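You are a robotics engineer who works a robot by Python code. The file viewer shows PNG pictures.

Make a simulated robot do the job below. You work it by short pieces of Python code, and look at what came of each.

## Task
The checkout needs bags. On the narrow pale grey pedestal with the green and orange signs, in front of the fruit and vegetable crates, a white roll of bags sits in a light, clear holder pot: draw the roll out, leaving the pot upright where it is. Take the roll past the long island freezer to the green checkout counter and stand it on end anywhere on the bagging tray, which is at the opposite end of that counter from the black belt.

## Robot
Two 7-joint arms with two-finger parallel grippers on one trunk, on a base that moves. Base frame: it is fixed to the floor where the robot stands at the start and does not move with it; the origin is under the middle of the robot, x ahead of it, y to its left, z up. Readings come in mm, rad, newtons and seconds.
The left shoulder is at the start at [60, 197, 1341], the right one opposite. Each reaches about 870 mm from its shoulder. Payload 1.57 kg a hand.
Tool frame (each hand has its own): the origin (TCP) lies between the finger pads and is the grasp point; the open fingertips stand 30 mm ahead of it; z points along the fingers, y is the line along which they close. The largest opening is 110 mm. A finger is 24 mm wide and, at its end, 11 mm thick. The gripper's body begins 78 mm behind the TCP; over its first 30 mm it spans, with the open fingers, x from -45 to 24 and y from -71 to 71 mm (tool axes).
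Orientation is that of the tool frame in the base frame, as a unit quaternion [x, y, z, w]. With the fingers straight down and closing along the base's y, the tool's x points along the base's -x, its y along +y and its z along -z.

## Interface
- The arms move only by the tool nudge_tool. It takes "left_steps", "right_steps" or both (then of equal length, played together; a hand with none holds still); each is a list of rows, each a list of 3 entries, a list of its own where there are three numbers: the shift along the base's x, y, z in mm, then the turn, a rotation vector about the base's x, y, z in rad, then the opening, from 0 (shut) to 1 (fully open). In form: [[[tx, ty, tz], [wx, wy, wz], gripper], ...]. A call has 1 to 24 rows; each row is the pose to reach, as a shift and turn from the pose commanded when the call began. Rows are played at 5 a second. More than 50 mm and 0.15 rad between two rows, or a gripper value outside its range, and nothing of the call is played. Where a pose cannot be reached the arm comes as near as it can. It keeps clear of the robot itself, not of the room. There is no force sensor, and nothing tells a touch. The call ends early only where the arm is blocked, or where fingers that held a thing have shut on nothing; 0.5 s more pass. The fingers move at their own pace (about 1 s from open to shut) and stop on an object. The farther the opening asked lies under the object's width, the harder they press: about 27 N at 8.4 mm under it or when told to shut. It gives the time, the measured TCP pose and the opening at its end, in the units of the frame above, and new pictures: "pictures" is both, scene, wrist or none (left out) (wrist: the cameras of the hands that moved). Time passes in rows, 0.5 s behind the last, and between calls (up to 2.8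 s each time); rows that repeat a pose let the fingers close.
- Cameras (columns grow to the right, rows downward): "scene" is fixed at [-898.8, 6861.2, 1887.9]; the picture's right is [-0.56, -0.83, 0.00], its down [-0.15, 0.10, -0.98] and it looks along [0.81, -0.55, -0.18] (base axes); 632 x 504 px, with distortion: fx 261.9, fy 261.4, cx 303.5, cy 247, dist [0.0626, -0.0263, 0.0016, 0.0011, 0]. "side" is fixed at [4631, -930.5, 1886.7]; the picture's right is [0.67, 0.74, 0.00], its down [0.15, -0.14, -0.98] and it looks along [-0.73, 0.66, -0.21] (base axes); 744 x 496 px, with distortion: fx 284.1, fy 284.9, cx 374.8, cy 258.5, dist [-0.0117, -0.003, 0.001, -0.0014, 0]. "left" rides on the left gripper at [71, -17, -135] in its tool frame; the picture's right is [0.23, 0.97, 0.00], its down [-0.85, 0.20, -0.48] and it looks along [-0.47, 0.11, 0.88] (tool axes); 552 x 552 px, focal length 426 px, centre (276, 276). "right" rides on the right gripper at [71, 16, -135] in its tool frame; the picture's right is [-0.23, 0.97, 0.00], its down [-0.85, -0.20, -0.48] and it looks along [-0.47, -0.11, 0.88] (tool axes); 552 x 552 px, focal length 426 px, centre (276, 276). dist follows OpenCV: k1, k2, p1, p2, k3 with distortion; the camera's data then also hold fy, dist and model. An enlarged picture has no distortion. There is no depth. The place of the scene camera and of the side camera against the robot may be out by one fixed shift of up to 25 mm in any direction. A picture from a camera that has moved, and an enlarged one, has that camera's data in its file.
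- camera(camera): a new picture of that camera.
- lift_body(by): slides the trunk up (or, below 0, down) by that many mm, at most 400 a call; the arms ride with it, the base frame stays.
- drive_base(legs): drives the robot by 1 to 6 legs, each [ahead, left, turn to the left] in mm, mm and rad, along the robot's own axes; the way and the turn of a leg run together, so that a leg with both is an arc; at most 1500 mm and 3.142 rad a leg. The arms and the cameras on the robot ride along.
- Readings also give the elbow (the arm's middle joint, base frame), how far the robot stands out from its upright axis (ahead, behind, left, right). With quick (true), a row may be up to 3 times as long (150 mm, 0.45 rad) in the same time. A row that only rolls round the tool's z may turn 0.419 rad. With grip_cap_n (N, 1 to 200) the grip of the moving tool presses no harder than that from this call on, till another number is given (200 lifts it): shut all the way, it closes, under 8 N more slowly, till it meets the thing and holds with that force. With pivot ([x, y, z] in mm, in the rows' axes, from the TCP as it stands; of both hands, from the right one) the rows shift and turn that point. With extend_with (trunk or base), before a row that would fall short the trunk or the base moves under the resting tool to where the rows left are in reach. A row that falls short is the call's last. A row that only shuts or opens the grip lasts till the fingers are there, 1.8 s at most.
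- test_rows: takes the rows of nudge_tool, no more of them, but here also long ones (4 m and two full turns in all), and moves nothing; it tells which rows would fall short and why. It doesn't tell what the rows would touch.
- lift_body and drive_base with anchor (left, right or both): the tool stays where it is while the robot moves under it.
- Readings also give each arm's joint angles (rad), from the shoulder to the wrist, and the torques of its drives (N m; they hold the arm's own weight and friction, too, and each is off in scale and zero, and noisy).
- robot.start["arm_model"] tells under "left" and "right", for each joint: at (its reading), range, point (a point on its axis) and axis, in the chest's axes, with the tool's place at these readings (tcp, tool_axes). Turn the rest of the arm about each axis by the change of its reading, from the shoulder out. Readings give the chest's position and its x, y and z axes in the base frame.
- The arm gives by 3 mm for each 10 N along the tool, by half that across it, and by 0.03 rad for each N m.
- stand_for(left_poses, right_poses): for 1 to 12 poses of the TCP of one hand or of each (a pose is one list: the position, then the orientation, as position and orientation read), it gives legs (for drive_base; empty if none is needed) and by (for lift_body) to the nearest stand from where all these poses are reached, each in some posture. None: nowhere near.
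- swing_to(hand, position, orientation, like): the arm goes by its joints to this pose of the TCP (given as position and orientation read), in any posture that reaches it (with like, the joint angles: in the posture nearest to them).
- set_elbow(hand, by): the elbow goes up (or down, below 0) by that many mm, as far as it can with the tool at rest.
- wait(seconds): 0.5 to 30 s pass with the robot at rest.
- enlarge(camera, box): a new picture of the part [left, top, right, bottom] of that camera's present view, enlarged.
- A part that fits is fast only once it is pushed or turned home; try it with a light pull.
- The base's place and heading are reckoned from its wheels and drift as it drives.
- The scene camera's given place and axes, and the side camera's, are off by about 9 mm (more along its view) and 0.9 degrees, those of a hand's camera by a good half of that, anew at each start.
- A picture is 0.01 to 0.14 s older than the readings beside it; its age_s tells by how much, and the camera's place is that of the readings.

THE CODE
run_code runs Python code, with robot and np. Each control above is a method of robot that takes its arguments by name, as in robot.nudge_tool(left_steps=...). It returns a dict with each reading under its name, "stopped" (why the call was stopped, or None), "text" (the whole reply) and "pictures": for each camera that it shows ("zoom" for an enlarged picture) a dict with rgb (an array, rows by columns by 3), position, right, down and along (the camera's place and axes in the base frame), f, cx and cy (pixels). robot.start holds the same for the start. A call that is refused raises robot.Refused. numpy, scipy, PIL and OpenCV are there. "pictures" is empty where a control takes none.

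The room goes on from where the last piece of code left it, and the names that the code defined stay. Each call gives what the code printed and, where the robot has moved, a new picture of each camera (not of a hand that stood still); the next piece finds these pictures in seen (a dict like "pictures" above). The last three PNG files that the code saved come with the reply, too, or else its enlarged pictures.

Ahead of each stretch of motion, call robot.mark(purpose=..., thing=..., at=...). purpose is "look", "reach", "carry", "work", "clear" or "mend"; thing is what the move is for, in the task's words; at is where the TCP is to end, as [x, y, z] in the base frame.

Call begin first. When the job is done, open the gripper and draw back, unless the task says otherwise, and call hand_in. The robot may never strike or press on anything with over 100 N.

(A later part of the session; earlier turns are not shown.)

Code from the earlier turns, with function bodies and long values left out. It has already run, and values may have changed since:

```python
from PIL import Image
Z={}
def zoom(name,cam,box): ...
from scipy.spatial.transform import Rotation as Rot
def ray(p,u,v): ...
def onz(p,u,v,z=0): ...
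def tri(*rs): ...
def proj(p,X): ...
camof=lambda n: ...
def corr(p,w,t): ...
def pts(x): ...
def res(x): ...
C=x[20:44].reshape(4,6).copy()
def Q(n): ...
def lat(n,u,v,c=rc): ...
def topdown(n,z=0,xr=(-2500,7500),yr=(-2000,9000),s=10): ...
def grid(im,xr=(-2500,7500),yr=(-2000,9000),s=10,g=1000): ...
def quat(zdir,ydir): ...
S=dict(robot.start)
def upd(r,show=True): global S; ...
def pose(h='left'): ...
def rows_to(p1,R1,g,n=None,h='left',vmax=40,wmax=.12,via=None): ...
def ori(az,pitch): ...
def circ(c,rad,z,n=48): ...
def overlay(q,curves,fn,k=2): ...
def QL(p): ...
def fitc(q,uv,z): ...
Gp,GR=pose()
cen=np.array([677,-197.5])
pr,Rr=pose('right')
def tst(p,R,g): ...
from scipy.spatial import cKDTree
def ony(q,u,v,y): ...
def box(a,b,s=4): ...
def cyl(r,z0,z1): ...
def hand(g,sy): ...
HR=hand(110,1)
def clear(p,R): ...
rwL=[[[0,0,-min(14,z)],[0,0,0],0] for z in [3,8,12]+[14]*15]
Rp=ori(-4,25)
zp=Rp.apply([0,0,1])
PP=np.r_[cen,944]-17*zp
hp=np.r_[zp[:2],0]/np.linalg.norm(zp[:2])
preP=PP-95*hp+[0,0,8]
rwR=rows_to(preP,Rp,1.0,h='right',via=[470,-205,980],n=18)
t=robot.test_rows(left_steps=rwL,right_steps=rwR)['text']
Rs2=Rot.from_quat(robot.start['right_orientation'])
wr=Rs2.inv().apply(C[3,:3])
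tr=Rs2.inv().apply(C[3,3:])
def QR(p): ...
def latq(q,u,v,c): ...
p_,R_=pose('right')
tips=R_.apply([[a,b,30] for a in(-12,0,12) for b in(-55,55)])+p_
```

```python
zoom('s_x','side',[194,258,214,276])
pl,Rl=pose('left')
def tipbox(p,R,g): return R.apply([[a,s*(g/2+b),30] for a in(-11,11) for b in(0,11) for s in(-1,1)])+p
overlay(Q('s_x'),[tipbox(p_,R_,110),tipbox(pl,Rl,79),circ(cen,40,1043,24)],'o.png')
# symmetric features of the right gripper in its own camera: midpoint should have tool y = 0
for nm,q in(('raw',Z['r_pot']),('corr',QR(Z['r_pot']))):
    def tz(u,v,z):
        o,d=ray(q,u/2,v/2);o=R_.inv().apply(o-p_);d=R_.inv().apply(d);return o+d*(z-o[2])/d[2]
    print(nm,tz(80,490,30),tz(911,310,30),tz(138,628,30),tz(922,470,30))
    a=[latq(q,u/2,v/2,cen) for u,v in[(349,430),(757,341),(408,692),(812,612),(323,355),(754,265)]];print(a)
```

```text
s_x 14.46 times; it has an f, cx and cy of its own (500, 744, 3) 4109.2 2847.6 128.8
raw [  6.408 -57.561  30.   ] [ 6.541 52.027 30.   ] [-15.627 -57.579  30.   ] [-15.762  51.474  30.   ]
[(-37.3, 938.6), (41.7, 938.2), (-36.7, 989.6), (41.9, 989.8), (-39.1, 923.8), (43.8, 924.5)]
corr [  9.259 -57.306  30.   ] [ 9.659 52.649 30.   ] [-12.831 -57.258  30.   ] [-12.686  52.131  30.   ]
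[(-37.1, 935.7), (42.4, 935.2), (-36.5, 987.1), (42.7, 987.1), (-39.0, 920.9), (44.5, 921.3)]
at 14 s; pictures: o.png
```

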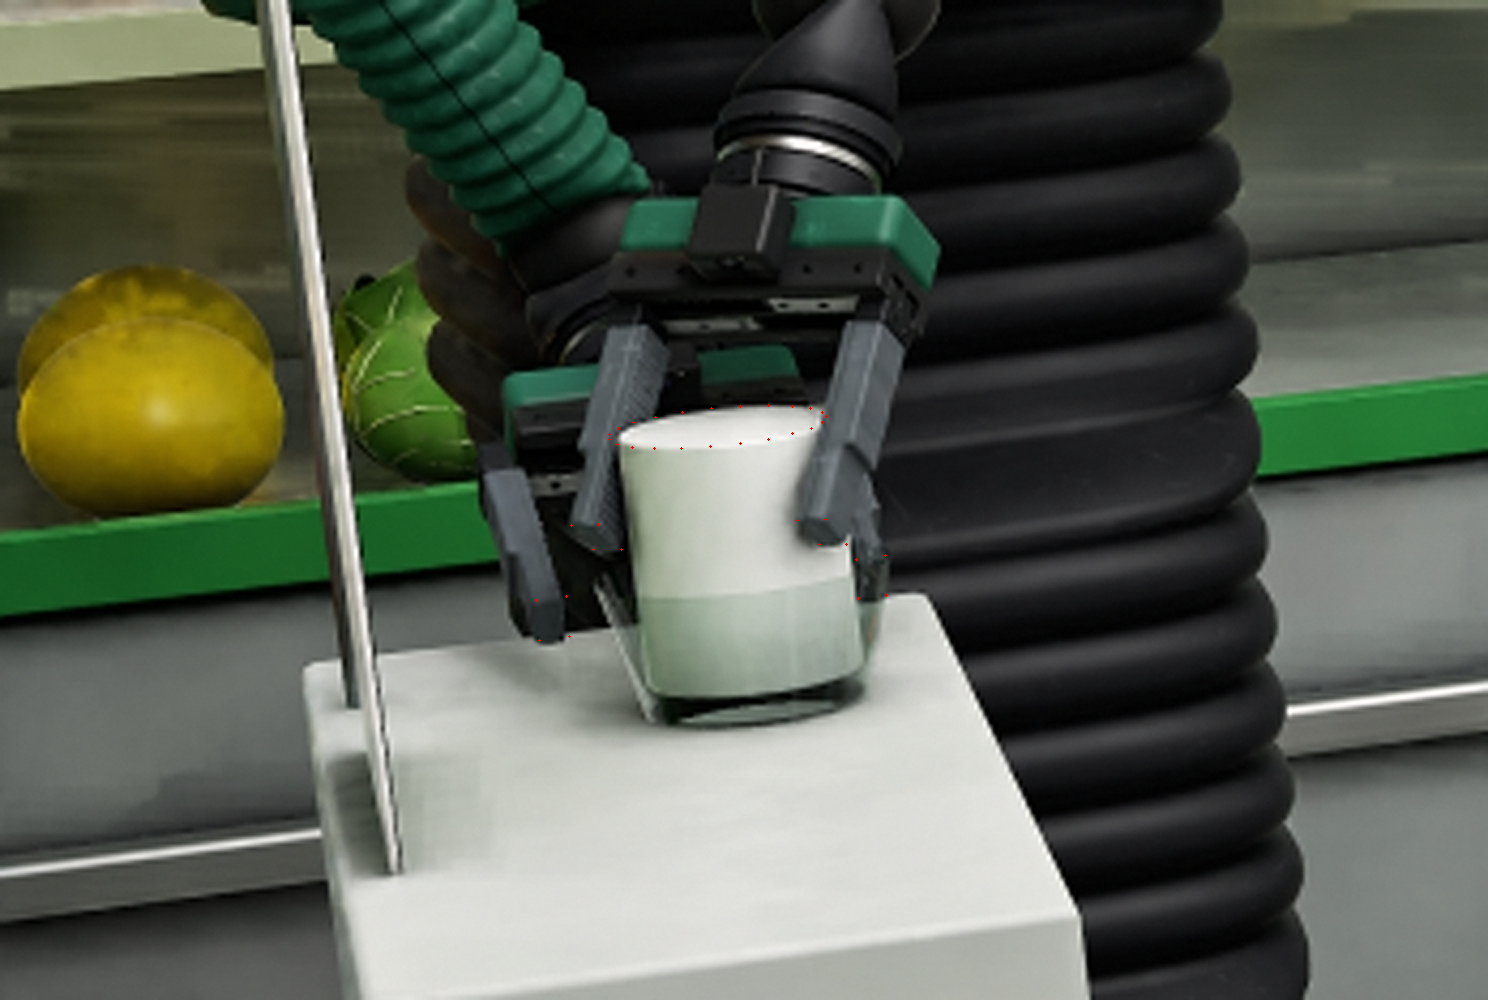

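```python
cenR=cen+[0.3,4.5];PP=np.r_[cenR,945]-17*zp
d=PP-(p_+preP)/2;print(d)
robot.mark(purpose="reach",thing="clear holder pot",at=PP.tolist())
n=8;rw=[]
lat_=np.array([-hp[1],hp[0],0])*(d@np.array([-hp[1],hp[0],0]))+[0,0,d[2]];fw=d-lat_
for i in range(1,n+1):
    t=i/n;s=3*t*t-2*t**3;rw.append([(fw*s+lat_*min(1,s*2)).tolist(),[0,0,0],1.0])
rw.append([rw[-1][0],[0,0,0],0.0])
r=upd(robot.nudge_tool(right_steps=rw,grip_cap_n=10,pictures="wrist"));print(r['right_opening'],r['right_orientation'],r['right_joint torques'],PP)
zoom('s_x2','side',[194,258,214,276]);zoom('c_roll6','scene',[552,222,582,250]);
```

```text
[96.449 -2.426 -8.558]
stopped: None
time 17.5
left_position [676.5, -197.4, 1023.0]
left_orientation [0.281, 0.89, -0.11, 0.342]
left_opening 78.8
left_joint angles [-0.293, 1.391, 0.571, 0.979, 1.742, -0.283, -2.278]
left_joint torques [1.04, -20.12, 2.61, -7.03, -0.37, 0.3, -0.19]
right_position [661.7, -192.1, 953.6]
robot x, y, heading [0.6, 0.3, 0.005]
stands out [729.0, 289.0, 279.0, 368.0]
chest position [4.3, -2.0, 1339.5]
99.8 [0.029, 0.841, -0.018, 0.54] [1.08, -23.76, 4.35, -1.5, -0.05, -1.15, 0.03] [ 661.93  -191.925  952.185]
s_x2 14.46 times; it has an f, cx and cy of its own (500, 744, 3) 4109.2 2847.6 128.8
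c_roll6 15.20 times; it has an f, cx and cy of its own (504, 632, 3) 3981.1 -3541.2 418.7
at 17 s; pictures: scene, right, side, 054_zoom.png, 055_zoom.png
```

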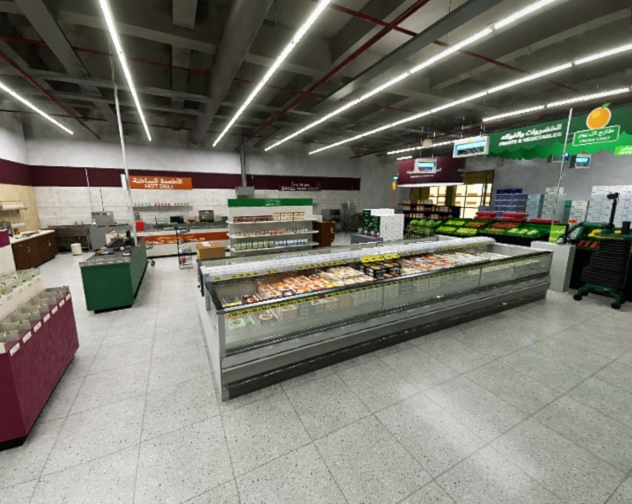

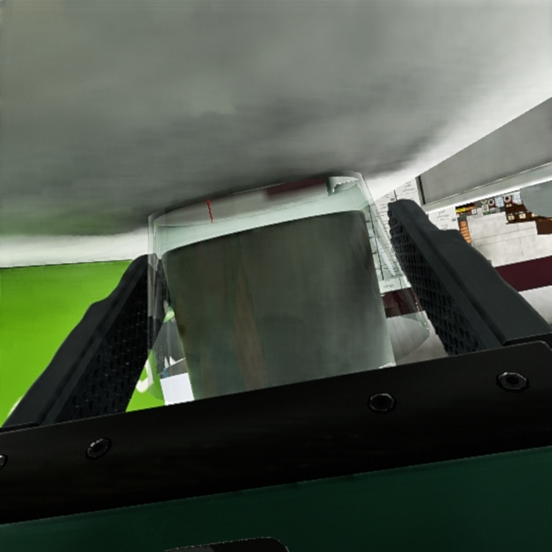

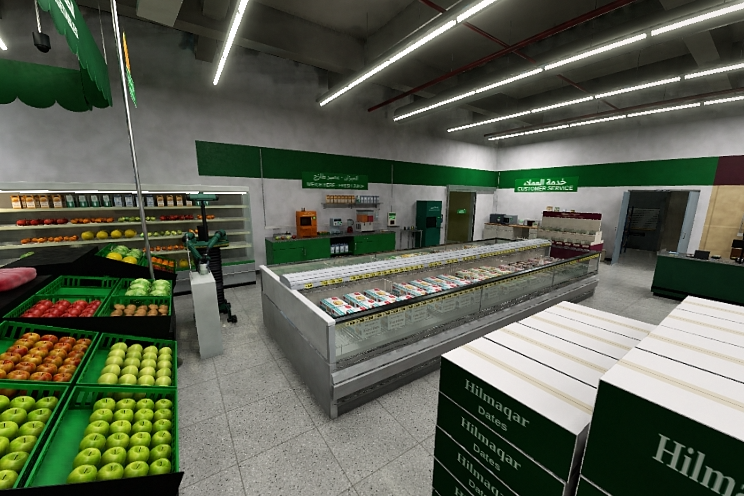

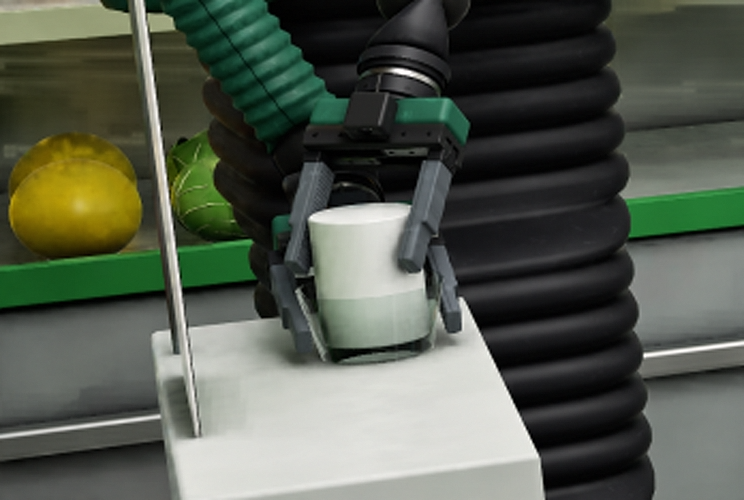

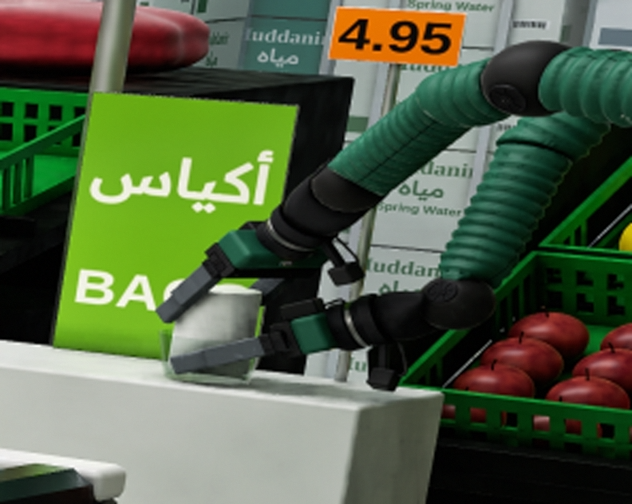

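```python
pl,Rl=pose('left')
robot.mark(purpose="work",thing="white roll of bags",at=(pl+[0,0,90]).tolist())
r=upd(robot.nudge_tool(left_steps=[[[0,0,z],[0,0,0],0] for z in(2,6,12,21,35,52,70,84,90)],pictures="both"));print(r['right_opening'],r['right_elbow'],r['left_elbow'])
Image.fromarray(robot.camera(camera='right')['pictures']['right']['rgb']).save('a.png')
Image.fromarray(zoom('s_x3','side',[190,250,218,278])['rgb']).save('b.png');Image.fromarray(zoom('c_roll7','scene',[552,222,582,250])['rgb']).save('c.png')
```

```text
stopped: None
time 19.8
left_position [675.5, -196.2, 1112.8]
left_orientation [0.282, 0.89, -0.106, 0.343]
left_opening 78.8
left_joint angles [-0.227, 1.206, 0.668, 1.103, 1.855, -0.394, -2.396]
left_joint torques [-0.13, -19.92, 4.55, -6.97, -0.35, 1.15, 0.0]
right_position [660.9, -193.5, 954.3]
robot x, y, heading [0.6, 0.3, 0.005]
stands out [729.0, 289.0, 276.0, 368.0]
chest position [5.2, -1.9, 1341.1]
95.4 [357.5, -290.8, 1334.6] [348.9, 108.9, 1424.4]
s_x3 14.46 times; it has an f, cx and cy of its own (500, 744, 3) 4109.2 2847.0 171.8
c_roll7 15.20 times; it has an f, cx and cy of its own (504, 632, 3) 3981.1 -3541.2 418.7
at 20 s; pictures: scene, right, left, side, a.png, b.png, c.png
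```

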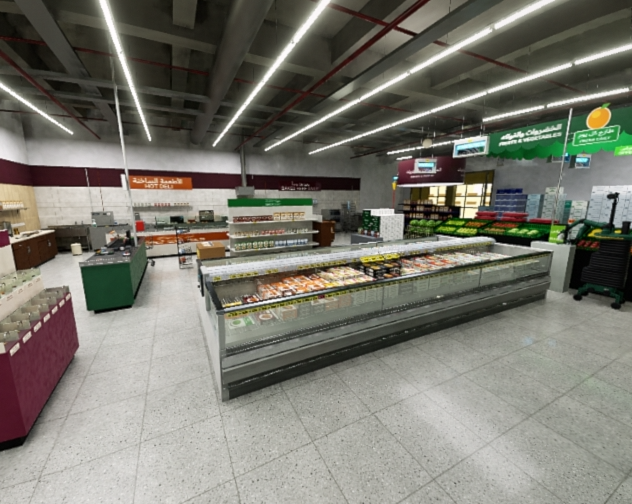

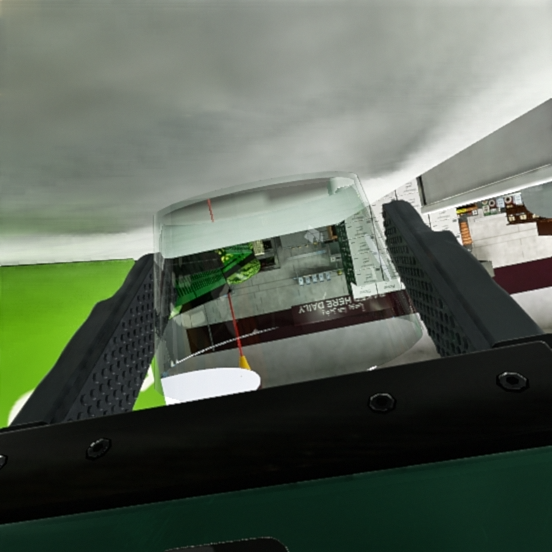

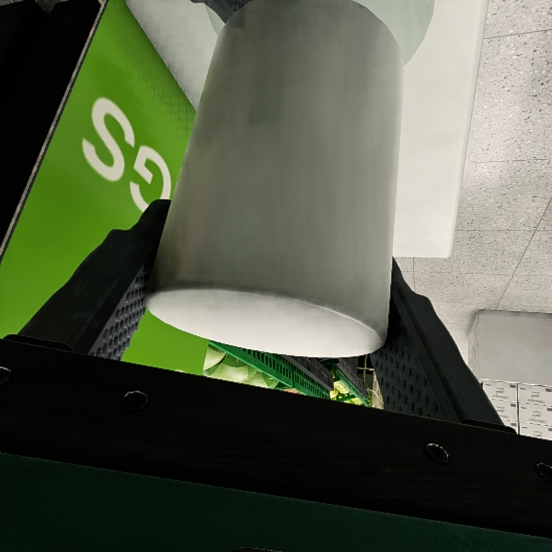

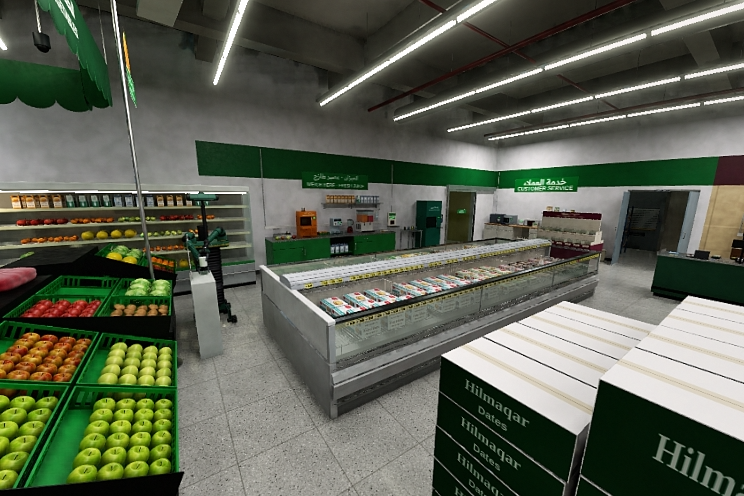

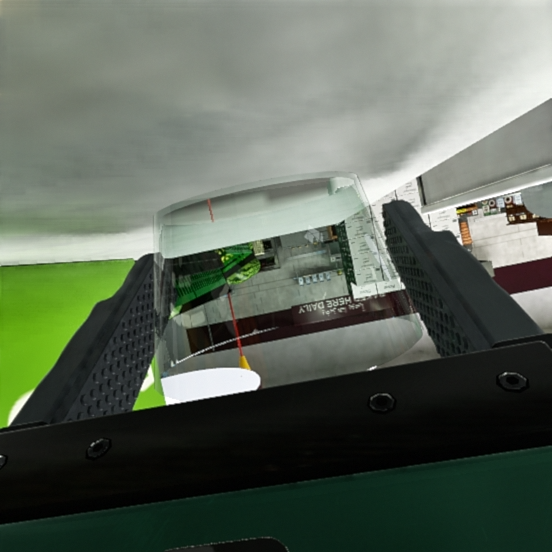

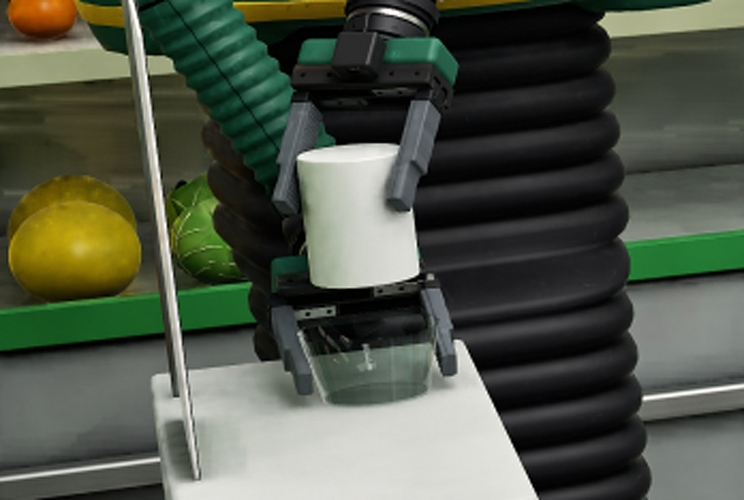

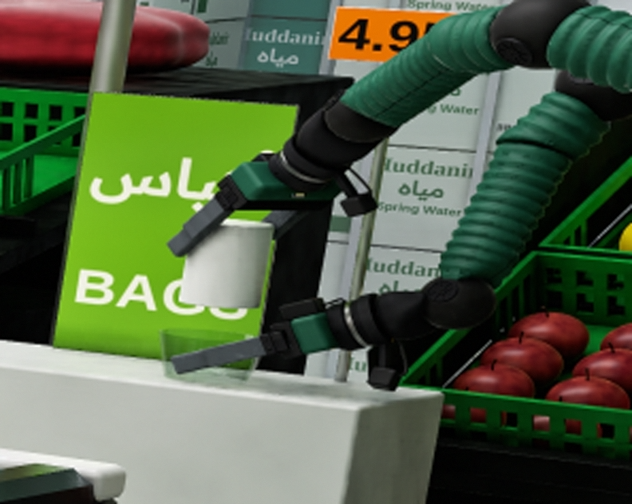

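```python
pl,Rl=pose('left');pr,Rr=pose('right')
ROLL=GR.inv().apply(np.vstack([cyl(40,-88,22)]+[circ([0,0],k,-88) for k in(10,20,30)]))
HLr=np.vstack([hand(79,-1),ROLL])
def bez(Pc,s):
    Pc=[np.array(a,float) for a in Pc]
    while len(Pc)>1: Pc=[a*(1-s)+b*s for a,b in zip(Pc,Pc[1:])]
    return Pc[0]
ss=lambda t:(lambda u:3*u*u-2*u**3)(min(1,max(0,t)))
Lc=np.array([485,80,1130.]);RLc=ori(-10,48);Rc_=np.array([385,-200,1190.]);RRc=ori(22,68)
wL=(RLc*Rl.inv()).as_rotvec();wR=(RRc*Rr.inv()).as_rotvec()
n=22;rwL=[[[0,0,0],[0,0,0],0]];rwR=[[[0,0,0],[0,0,0],1]]
for i in range(1,n+1):
    t=i/n;s=ss(t)
    a=bez([pl,[640,0,1150],Lc],s);b=bez([pr,pr-170*hp+[0,0,4],[410,-190,990],Rc_],s);sr=ss((t-.27)/.73)
    rwL.append([(a-pl).tolist(),(wL*s).tolist(),0]);rwR.append([(b-pr).tolist(),(wR*sr).tolist(),1])
    WL=(Rot.from_rotvec(wL*s)*Rl).apply(HLr)+a;WR=(Rot.from_rotvec(wR*sr)*Rr).apply(HR)+b;m=WR[:,0]>465
    print(np.round(a),np.round(b),round(cKDTree(WL).query(WR)[0].min()),round(np.linalg.norm(WR[:,:2]-[567,-323],axis=1).min()),round(WR[m,2].min()-918) if m.any() else None)
print(np.linalg.norm(np.diff([a[0] for a in rwR],axis=0),axis=1).max(),np.linalg.norm(np.diff([a[1] for a in rwR],axis=0),axis=1).max())
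print(robot.test_rows(left_steps=rwL,right_steps=rwR)['text'])
print('fridge',onz(Q('s1'),488,285),'juice counter',onz(Q('s1'),512,170,900),onz(Q('side'),395,231,900))
```

```text
[ 675. -194. 1113.] [ 658. -193.  954.] 27 64 13
[ 674. -187. 1115.] [ 649. -193.  955.] 34 63 13
[ 672. -177. 1116.] [ 636. -192.  955.] 44 62 14
[ 668. -163. 1119.] [ 619. -191.  956.] 58 61 15
[ 664. -147. 1122.] [ 599. -190.  958.] 66 61 16
[ 659. -128. 1124.] [ 577. -189.  960.] 73 61 19
[ 652. -109. 1127.] [ 554. -188.  964.] 80 65 22
[ 643.  -89. 1130.] [ 531. -188.  969.] 88 68 26
[ 634.  -68. 1132.] [ 509. -188.  977.] 98 74 33
[ 623.  -48. 1134.] [ 488. -188.  986.] 110 84 41
[ 610.  -29. 1136.] [ 469. -189.  999.] 121 95 52
[ 597.  -11. 1137.] [ 452. -189. 1014.] 132 106 68
[ 582.    6. 1137.] [ 436. -191. 1031.] 142 116 96
[ 567.   21. 1137.] [ 424. -192. 1051.] 152 125 None
[ 552.   35. 1136.] [ 413. -193. 1073.] 160 133 None
[ 538.   47. 1135.] [ 405. -195. 1096.] 156 139 None
[ 524.   57. 1134.] [ 398. -196. 1120.] 154 144 None
[ 511.   65. 1133.] [ 393. -197. 1141.] 155 148 None
[ 500.   72. 1132.] [ 389. -198. 1161.] 158 150 None
[ 492.   76. 1131.] [ 387. -199. 1176.] 161 152 None
[ 487.   79. 1130.] [ 385. -200. 1186.] 163 153 None
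[ 485.   80. 1130.] [ 385. -200. 1190.] 163 154 None
24.59865142447589 0.08105837762695194
right hand would fall short: row 15, 16, 17, 18, 19, 20, 21, 22, 23 (row 15: joint 4 at its end (1 is at the shoulder); short by 27.0 mm and 0.087 rad; another posture of the arm reaches the last pose; with extend_with the robot looks for a place from which the rows are in reach)
fridge [-1505.586  1162.106     0.   ] juice counter [-2137.375  1689.644   900.   ] [-1172.941  5164.627   900.   ]
at 20 s; pictures: scene, side
```

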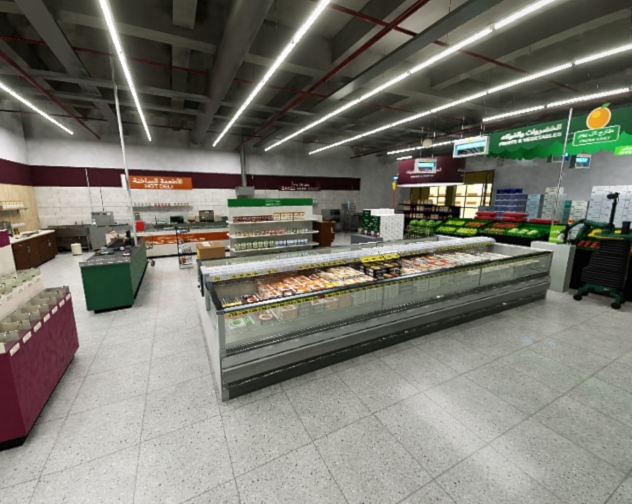

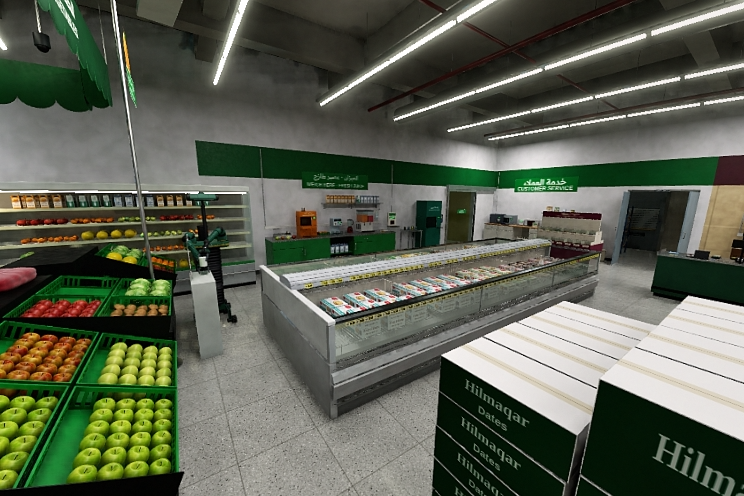

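```python
Rc_=np.array([400,-205,1190.]);RRc=ori(20,76);wR=(RRc*Rr.inv()).as_rotvec()
n=20;rwL=[[[0,0,0],[0,0,0],0]];rwR=[[[0,0,0],[0,0,0],1]];mins=[]
for i in range(1,n+1):
    t=i/n;s=ss(t)
    a=bez([pl,[640,0,1150],Lc],s);b=bez([pr,pr-150*hp+[0,0,4],[470,-190,990],Rc_],s);sr=ss((t-.25)/.75)
    rwL.append([(a-pl).tolist(),(wL*s).tolist(),0]);rwR.append([(b-pr).tolist(),(wR*sr).tolist(),1])
    WL=(Rot.from_rotvec(wL*s)*Rl).apply(HLr)+a;WR=(Rot.from_rotvec(wR*sr)*Rr).apply(HR)+b;m=WR[:,0]>465
    mins.append([cKDTree(WL).query(WR)[0].min(),np.linalg.norm(WR[:,:2]-[567,-323],axis=1).min(),WR[m,2].min()-918 if m.any() else 999,min(np.linalg.norm(WR-[505,-305,z],axis=1).min() for z in(1345,1380,1413))])
print(np.min(mins,0))
t=robot.test_rows(left_steps=rwL,right_steps=rwR)['text'];print(t)
if 'every row' in t and np.min(mins,0)[3]>50:
    robot.mark(purpose="clear",thing="clear holder pot",at=Rc_.tolist())
    r=upd(robot.nudge_tool(left_steps=rwL,right_steps=rwR,pictures="none"));print(r['right_elbow'],r['left_elbow'])
    zoom('s_roll8','side',[192,258,216,282]);zoom('c_roll8','scene',[549,228,573,252]);zoom('s_all','side',[150,170,270,370])
```

```text
[ 26.984  60.406  12.823 101.539]
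every row is in reach
stopped: None
time 25.4
left_position [483.1, 78.8, 1129.2]
left_orientation [0.083, 0.93, -0.031, 0.356]
left_opening 78.8
left_joint angles [0.419, 0.634, 0.805, 2.445, 0.642, -0.682, -0.763]
left_joint torques [0.4, -10.0, 2.8, -4.02, -0.62, -0.85, -0.06]
right_position [401.1, -201.6, 1189.3]
robot x, y, heading [0.6, 0.3, 0.005]
stands out [521.0, 289.0, 325.0, 283.0]
chest position [2.3, -0.5, 1339.6]
[122.9, -209.3, 1645.8] [255.4, 256.3, 1579.7]
s_roll8 14.46 times; it has an f, cx and cy of its own (500, 744, 3) 4109.2 2847.0 85.2
c_roll8 15.20 times; it has an f, cx and cy of its own (504, 632, 3) 3981.1 -3454.4 359.9
s_all 2.49 times; it has an f, cx and cy of its own (500, 744, 3) 706.9 784.0 221.9
at 25 s; pictures: scene, right, left, side, 066_zoom.png, 067_zoom.png, 068_zoom.png
```

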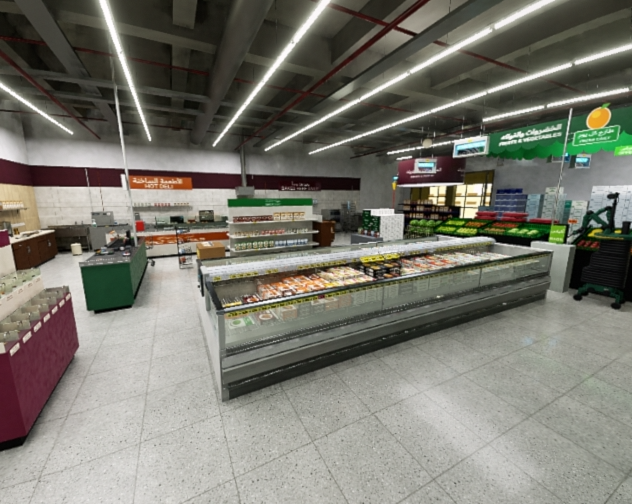

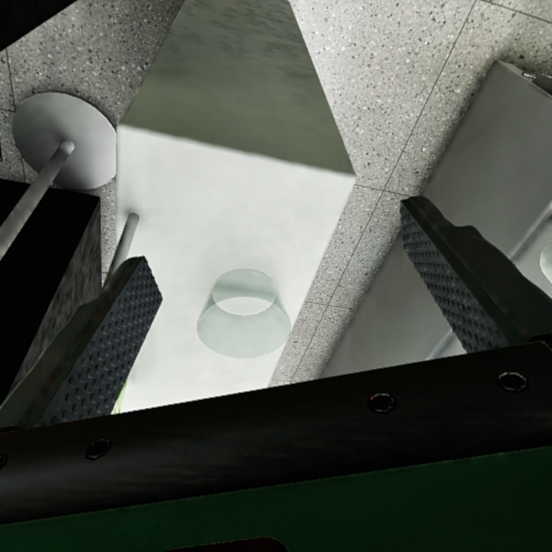

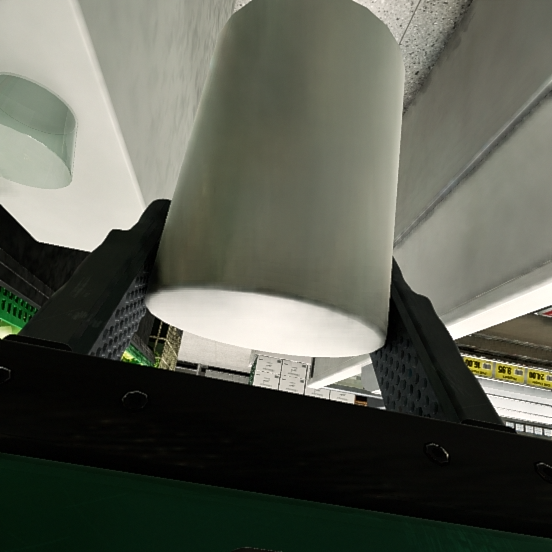

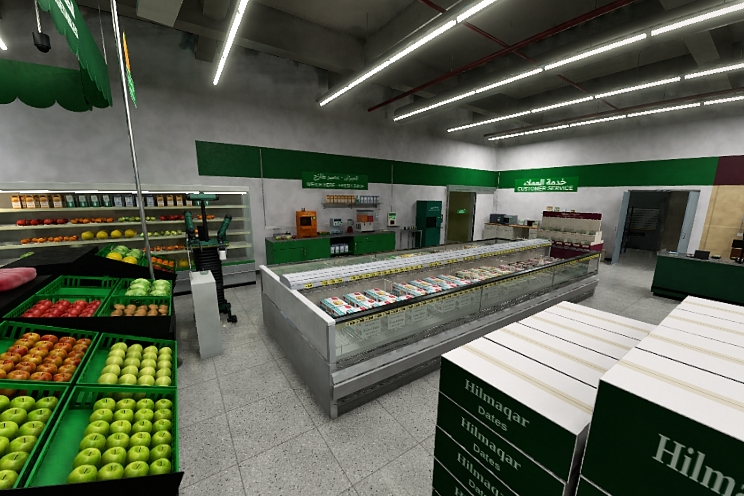

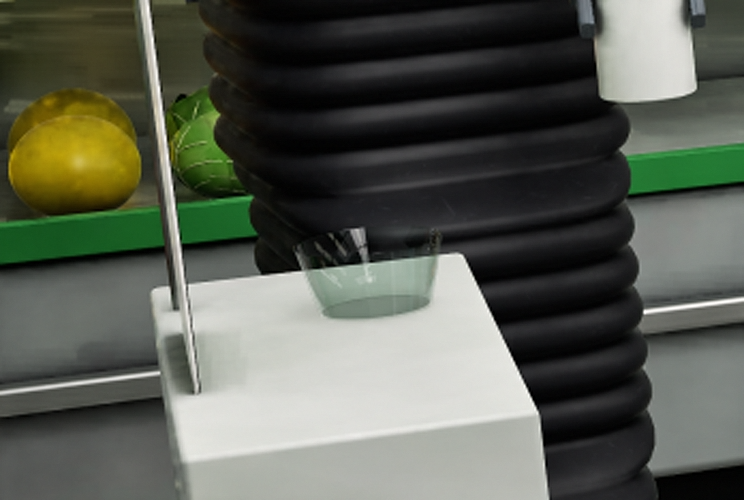

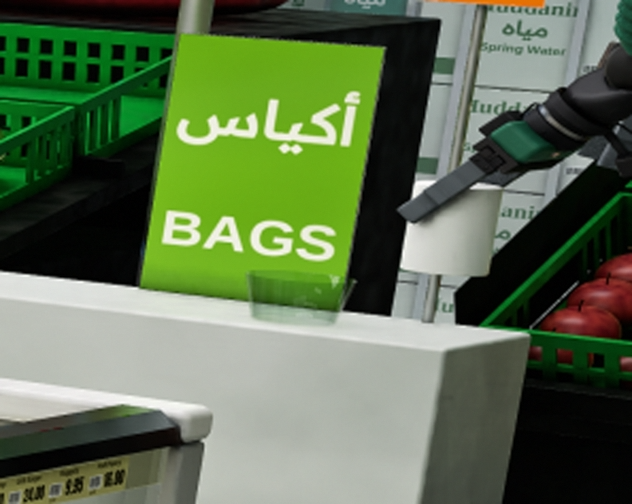

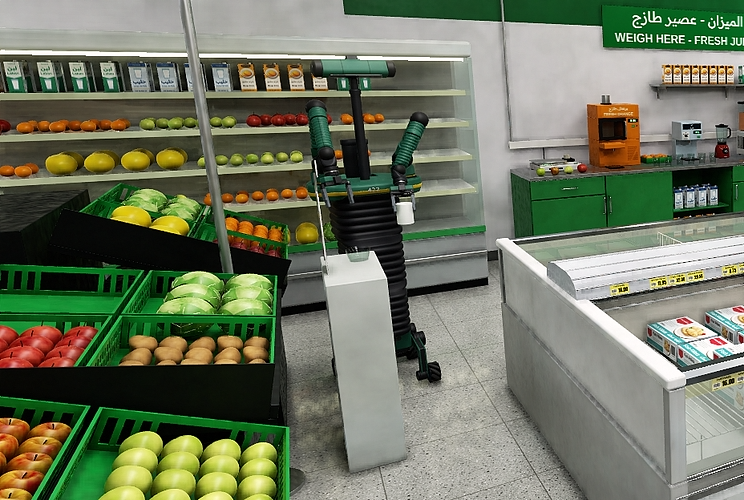

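```python
TH=np.radians(-7.75);U=np.array([np.cos(TH),np.sin(TH)]);V=np.array([-np.sin(TH),np.cos(TH)])
def sim(st,legs,n=1):
    x_,y_,h=st;out=[]
    for a,b,t in legs:
        for i in range(1,n+1):
            k=i/n;tt=t*k
            A,B=(np.sin(tt)/t,(1-np.cos(tt))/t) if abs(t)>1e-6 else (k,0)
            dx,dy=A*a-B*b,B*a+A*b
            out.append([x_+np.cos(h)*dx-np.sin(h)*dy,y_+np.sin(h)*dx+np.cos(h)*dy,h+tt])
        x_,y_,h=out[-1]
    return np.array(out)
legs=[[150,600,1.431]]+[[1400,0,0]]*4
o=sim(S['robot x, y, heading'],legs);print(o,o[:,:2]@U,o[:,:2]@V)
robot.mark(purpose="carry",thing="white roll of bags",at=[4580,7150,950])
r=upd(robot.drive_base(legs=legs));print(r['text'][:300])
```

```text
[[-258.988  504.421    1.436]
 [ -70.844 1891.721    1.436]
 [ 117.3   3279.021    1.436]
 [ 305.444 4666.322    1.436]
 [ 493.588 6053.622    1.436]] [-324.644 -325.297 -325.951 -326.604 -327.257] [ 464.889 1864.889 3264.888 4664.888 6064.888]
stopped: None
time 55.6
left_position [467.0, 6580.8, 1130.3]
left_orientation [-0.554, 0.752, 0.212, 0.288]
left_opening 78.8
left_joint angles [0.419, 0.63, 0.805, 2.445, 0.642, -0.681, -0.763]
left_joint torques [-0.08, -10.17, 2.97, -3.91, -0.61, -0.95, -0.03]
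right_position [737.8, 6463.1, 1188.8]
robot x, y, heading [489.2, 6088.2, 1.449]
stands out [523.0, 325.0, 325.0, 294.0]
chest position [487.6, 6093.4, 1341.2]
time: 55.6
left_position: [467.0, 6580.8, 1130.3]
left_orientation: [-0.554, 0.752, 0.212, 0.288]
left_opening: 78.8
left_joint angles: [0.419, 0.63, 0.805, 2.445, 0.642, -0.681, -0.763]
left_joint torques: [-0.08, -10.17, 2.97, -3.91, -0.61, -0.95, -0.03]
left_elbow: [262.9, 6375.1, 1577.9]
right_p
at 56 s; pictures: scene, right, left, side
```

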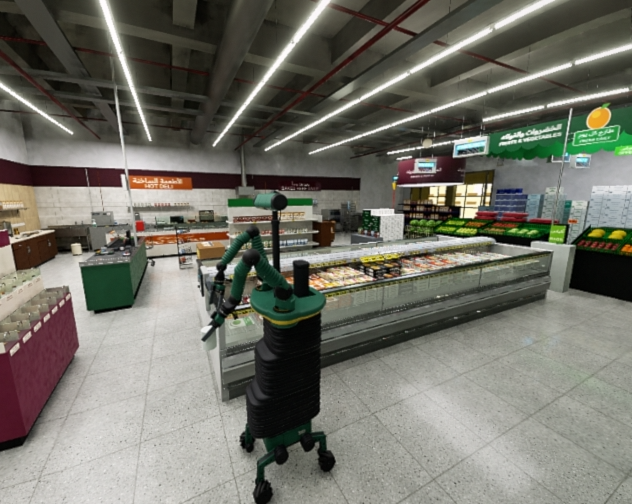

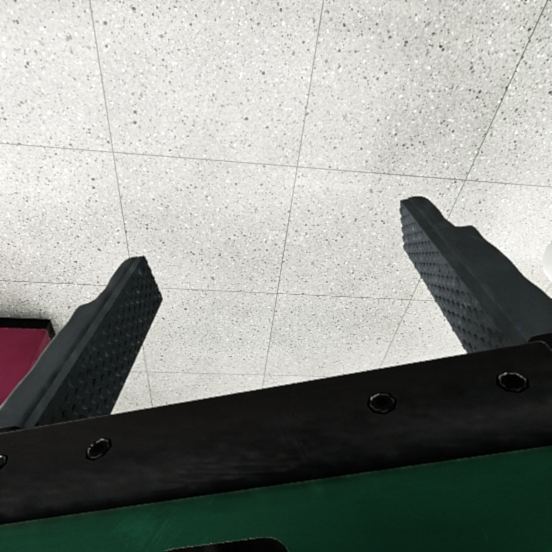

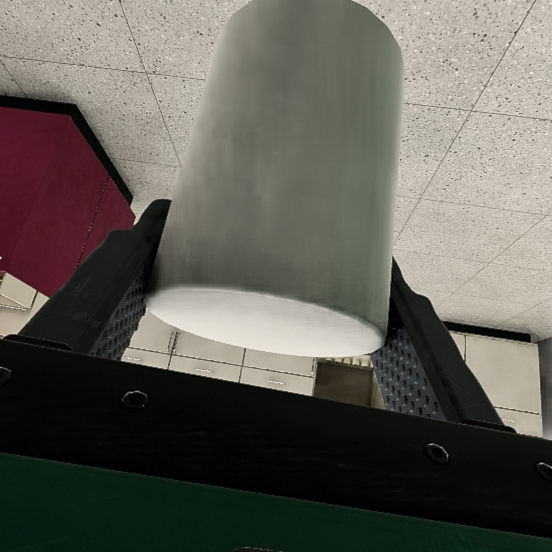

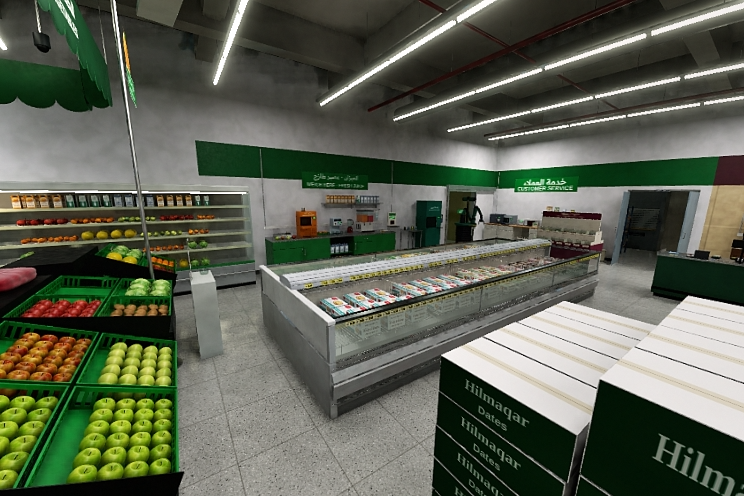

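```python
ql,qr=QL(seen['left']),QR(seen['right'])
print('maroon corner (map 1807,7703)',onz(ql,76,104),onz(qr,50,320))
def ang(q,a,b,z=0):
    d=onz(q,*b,z)-onz(q,*a,z);return np.degrees(np.arctan2(d[1],d[0]))
print('tile',ang(qr,(323,0),(264,385))-90,ang(qr,(90,0),(128,255))-90,ang(qr,(552,187),(0,143)),ang(ql,(538,0),(420,250))-90,ang(ql,(120,0),(180,165))-90)
sc=corr(seen['scene'],C[0,:3],C[0,3:]);sd=corr(seen['side'],C[1,:3],C[1,3:])
print('map tile',ang(Q('c_aisle'),(351,503),(390,150)),ang(Q('c_aisle'),(143,503),(297,168)))
print(proj(sc,pose()[0]),proj(sd,pose()[0]))
zoom('c_r','scene',[185,280,245,350]);zoom('s_r','side',[455,190,495,245]);
```

```text
maroon corner (map 1807,7703) [1665.941 7742.258    0.   ] [1659.112 7756.702    0.   ]
tile -5.798048646790633 -6.302774782474941 -6.207438574731994 -0.6964384833502919 -6.891221905542409
map tile -7.461614462568196 -7.481290323913986
[[206.532 341.105]] [[470.882 224.85 ]]
c_r 7.28 times; it has an f, cx and cy of its own (504, 632, 3) 1906.1 952.8 -237.3
s_r 9.07 times; it has an f, cx and cy of its own (500, 744, 3) 2576.5 -540.5 622.4
at 56 s; pictures: 072_zoom.png, 073_zoom.png
```

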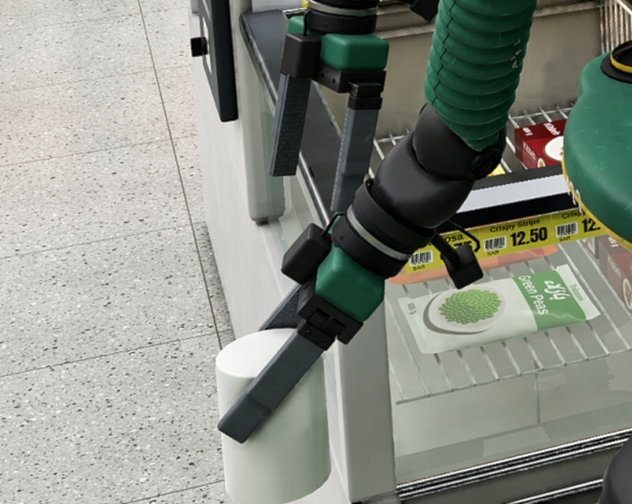

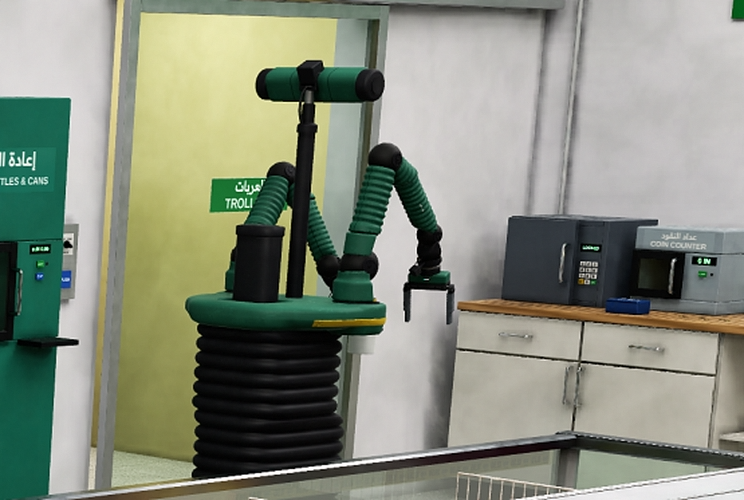

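```python
pr,Rr=pose('right');tipm=pr+Rr.apply([0,0,30])
T,e=tri(ray(Q('c_r'),312,193),ray(Q('s_r'),428,322));print(T,e,tipm,T-tipm)
dh=np.radians(-7.55+6.15)
def R2(a):return np.array([[np.cos(a),-np.sin(a)],[np.sin(a),np.cos(a)]])
def tomap(p):return T[:2]+R2(dh)@(np.array(p[:2])-tipm[:2])
st=np.r_[tomap(S['robot x, y, heading']),S['robot x, y, heading'][2]+dh];print(st,tomap([1662,7750]))
TH=np.radians(-7.6);U=np.array([np.cos(TH),np.sin(TH)]);V=np.array([-np.sin(TH),np.cos(TH)])
uv=lambda p:np.round([np.array(p[:2])@U,np.array(p[:2])@V])
print('robot',uv(st),np.degrees(st[2]-TH),'freezer',uv([1360,6293]),uv([3620,5990]),'maroon',uv([1764,7660]),uv([3173,7484]),'counter',uv([4383,6867]),uv([4477,7524]),'cloth',uv([4542,7231]),uv([4688,7381]),'notes',uv([4568,7024]),uv([4690,7024]))
```

```text
[ 855.764 6432.147 1152.013] [1.5, 1.5] [ 736.144 6470.198 1159.699] [119.62  -38.051  -7.686]
[ 599.561 6056.296    1.425] [1812.612 7688.946]
robot [-207. 6082.] 89.22158451445628 freezer [ 516. 6418.] [2796. 6416.] maroon [ 735. 7826.] [2155. 7838.] counter [3436. 7386.] [3443. 8050.] cloth [3546. 7768.] [3671. 7936.] notes [3599. 7566.] [3720. 7583.]
at 56 s; pictures: none, as the robot has not moved
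```

```python
legs=[[1480,20,-1.47],[1400,30,-(st[2]-TH-1.47)]]
o=sim(st,legs,6)
for a in o:print(uv(a),round(np.degrees(a[2]-TH),1),round(np.linalg.norm(a[:2]-[1360,6293])))
robot.mark(purpose="carry",thing="white roll of bags",at=[4450,7270,955])
r=upd(robot.drive_base(legs=legs))
zoom('s_r2','side',[580,180,670,310]);zoom('c_r2','scene',[70,180,200,350]);
```

```text
[-177. 6327.] 75.2 698
[ -88. 6556.] 61.1 620
[  53. 6758.] 47.1 574
[ 239. 6919.] 33.1 572
[ 459. 7030.] 19.0 615
[ 699. 7084.] 5.0 691
[ 931. 7108.] 4.2 806
[1164. 7128.] 3.3 961
[1396. 7145.] 2.5 1142
[1629. 7158.] 1.7 1337
[1863. 7168.] 0.8 1542
[2096. 7175.] 0.0 1752
stopped: None
time 69.4
left_position [3400.7, 6993.4, 1128.3]
left_orientation [0.132, 0.925, -0.051, 0.354]
left_opening 78.8
left_joint angles [0.419, 0.63, 0.805, 2.445, 0.642, -0.681, -0.763]
left_joint torques [-0.27, -10.31, 3.02, -3.96, -0.51, -0.92, -0.02]
right_position [3287.7, 6721.3, 1190.0]
robot x, y, heading [2907.9, 6964.1, -0.102]
stands out [523.0, 319.0, 325.0, 306.0]
chest position [2913.8, 6963.6, 1341.7]
s_r2 3.78 times; it has an f, cx and cy of its own (500, 744, 3) 1072.6 -590.3 303.6
c_r2 3.00 times; it has an f, cx and cy of its own (504, 632, 3) 786.6 809.5 199.7
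at 69 s; pictures: scene, right, left, side, 075_zoom.png, 076_zoom.png
```

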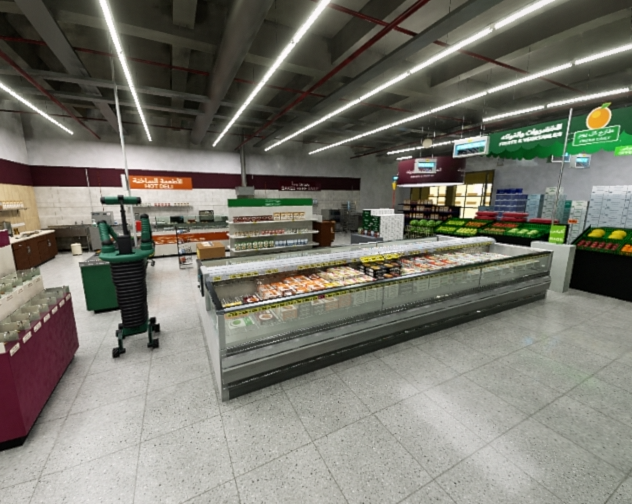

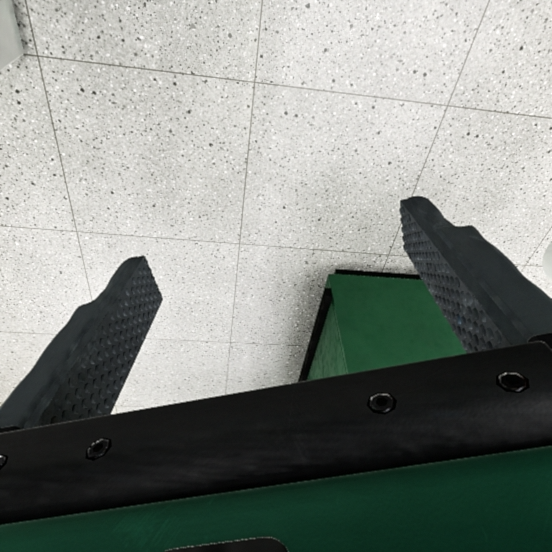

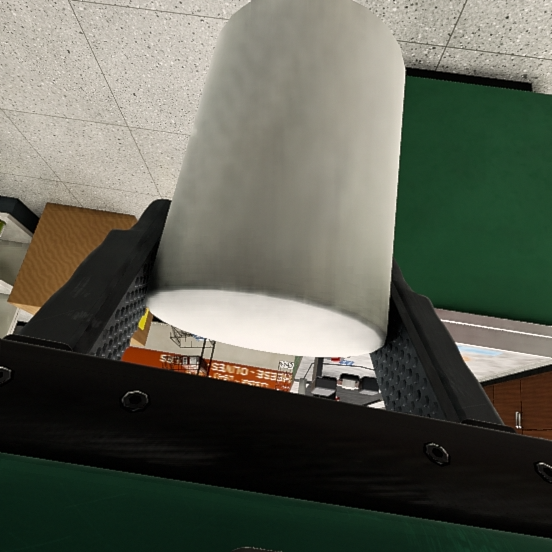

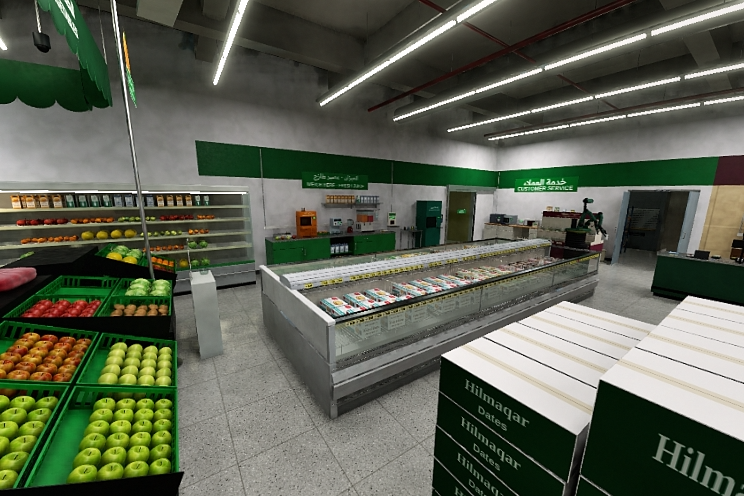

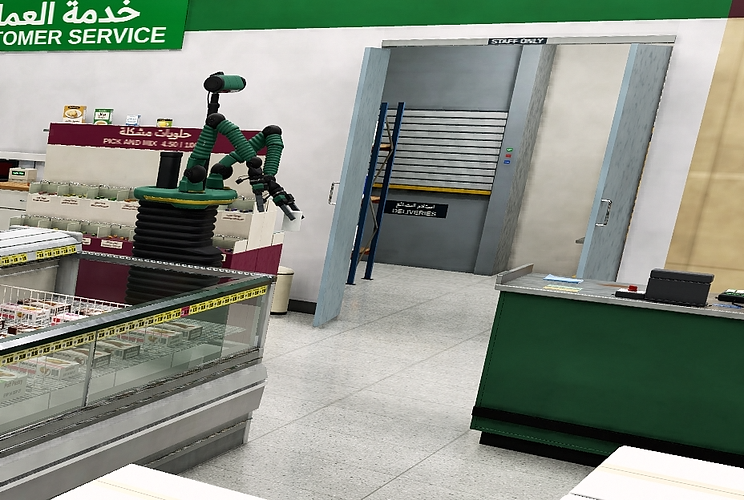

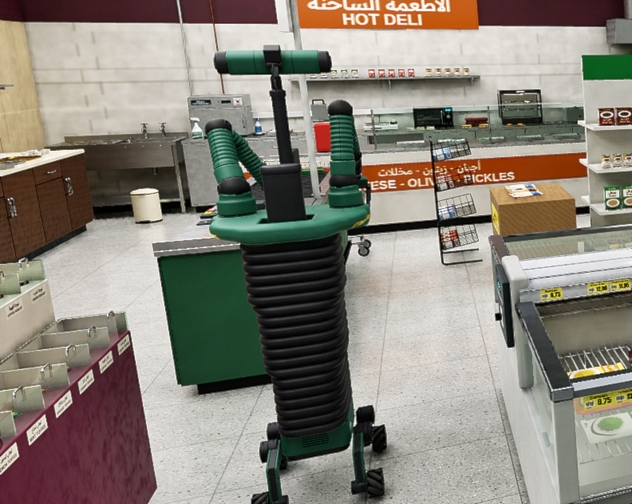

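```python
ql,qr=QL(seen['left']),QR(seen['right']);ql_far=ql
od=np.array(S['robot x, y, heading'])
rel=lambda p:np.round(R2(-od[2])@(np.array(p[:2])-od[:2]))
print('plinth R',rel(onz(qr,336,269)),'plinth L',rel(onz(ql,531,83)),'map',uv(onz(Q('c2'),366,447)),uv(onz(Q('c2'),202,472)))
print('freezer corner',rel(onz(qr,24,55)))
print('tile vs heading',ang(qr,(263,0),(226,392))-np.degrees(od[2]),ang(qr,(38,56),(552,118))-90-np.degrees(od[2]))
zl=zoom('l_tr','left',[400,280,552,420]);ql_tr=QL(zl)
zoom('s_r3','side',[590,212,616,242]);
```

```text
plinth R [1407.  239.] plinth L [1419.  734.] map [3503. 7459.] [3513. 7975.]
freezer corner [ 710. -794.]
tile vs heading -0.24202555522005742 -0.3275254877670326
l_tr 3.63 times; it has an f, cx and cy of its own (552, 552, 3) 1548.2 -450.3 7.3
s_r3 14.46 times; it has an f, cx and cy of its own (500, 744, 3) 4109.2 -2972.3 712.5
at 69 s; pictures: 078_zoom.png, 079_zoom.png
```

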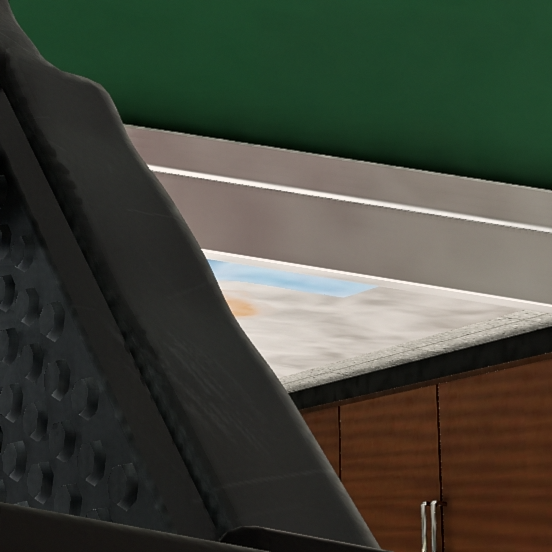

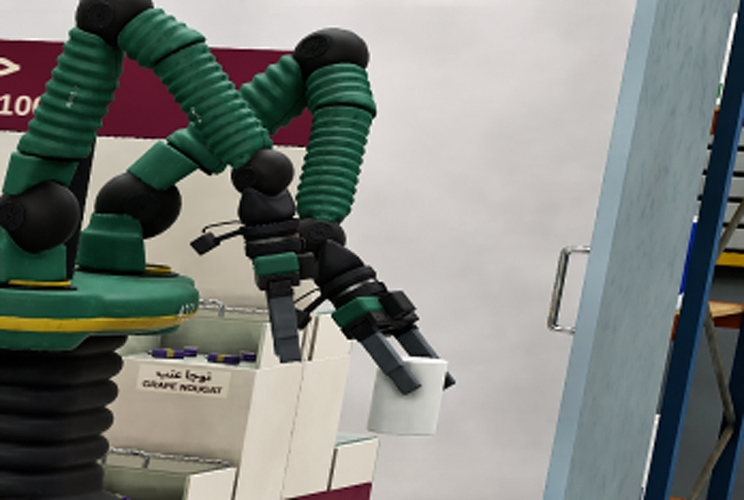

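```python
tgt=od[:2]+R2(od[2])@[1510,455]
robot.mark(purpose="carry",thing="white roll of bags",at=[float(tgt[0]),float(tgt[1]),955])
r=upd(robot.drive_base(legs=[[865,450,-0.004]]))
zoom('s_r4','side',[630,215,700,268]);zoom('r_tr','right',[130,100,552,400]);
```

```text
stopped: None
time 75.0
left_position [4325.2, 7360.2, 1129.1]
left_orientation [0.125, 0.925, -0.048, 0.356]
left_opening 78.8
left_joint angles [0.419, 0.632, 0.805, 2.443, 0.644, -0.681, -0.764]
left_joint torques [0.13, -10.4, 3.19, -3.75, -0.63, -0.91, -0.01]
right_position [4217.5, 7086.7, 1189.4]
robot x, y, heading [3835.7, 7323.3, -0.09]
stands out [522.0, 323.0, 325.0, 295.0]
chest position [3838.4, 7323.5, 1341.0]
s_r4 9.20 times; it has an f, cx and cy of its own (500, 744, 3) 2614.3 -2359.7 413.7
r_tr 1.31 times; it has an f, cx and cy of its own (552, 552, 3) 557.7 191.0 310.0
at 75 s; pictures: scene, right, left, side, 081_zoom.png, 082_zoom.png
```

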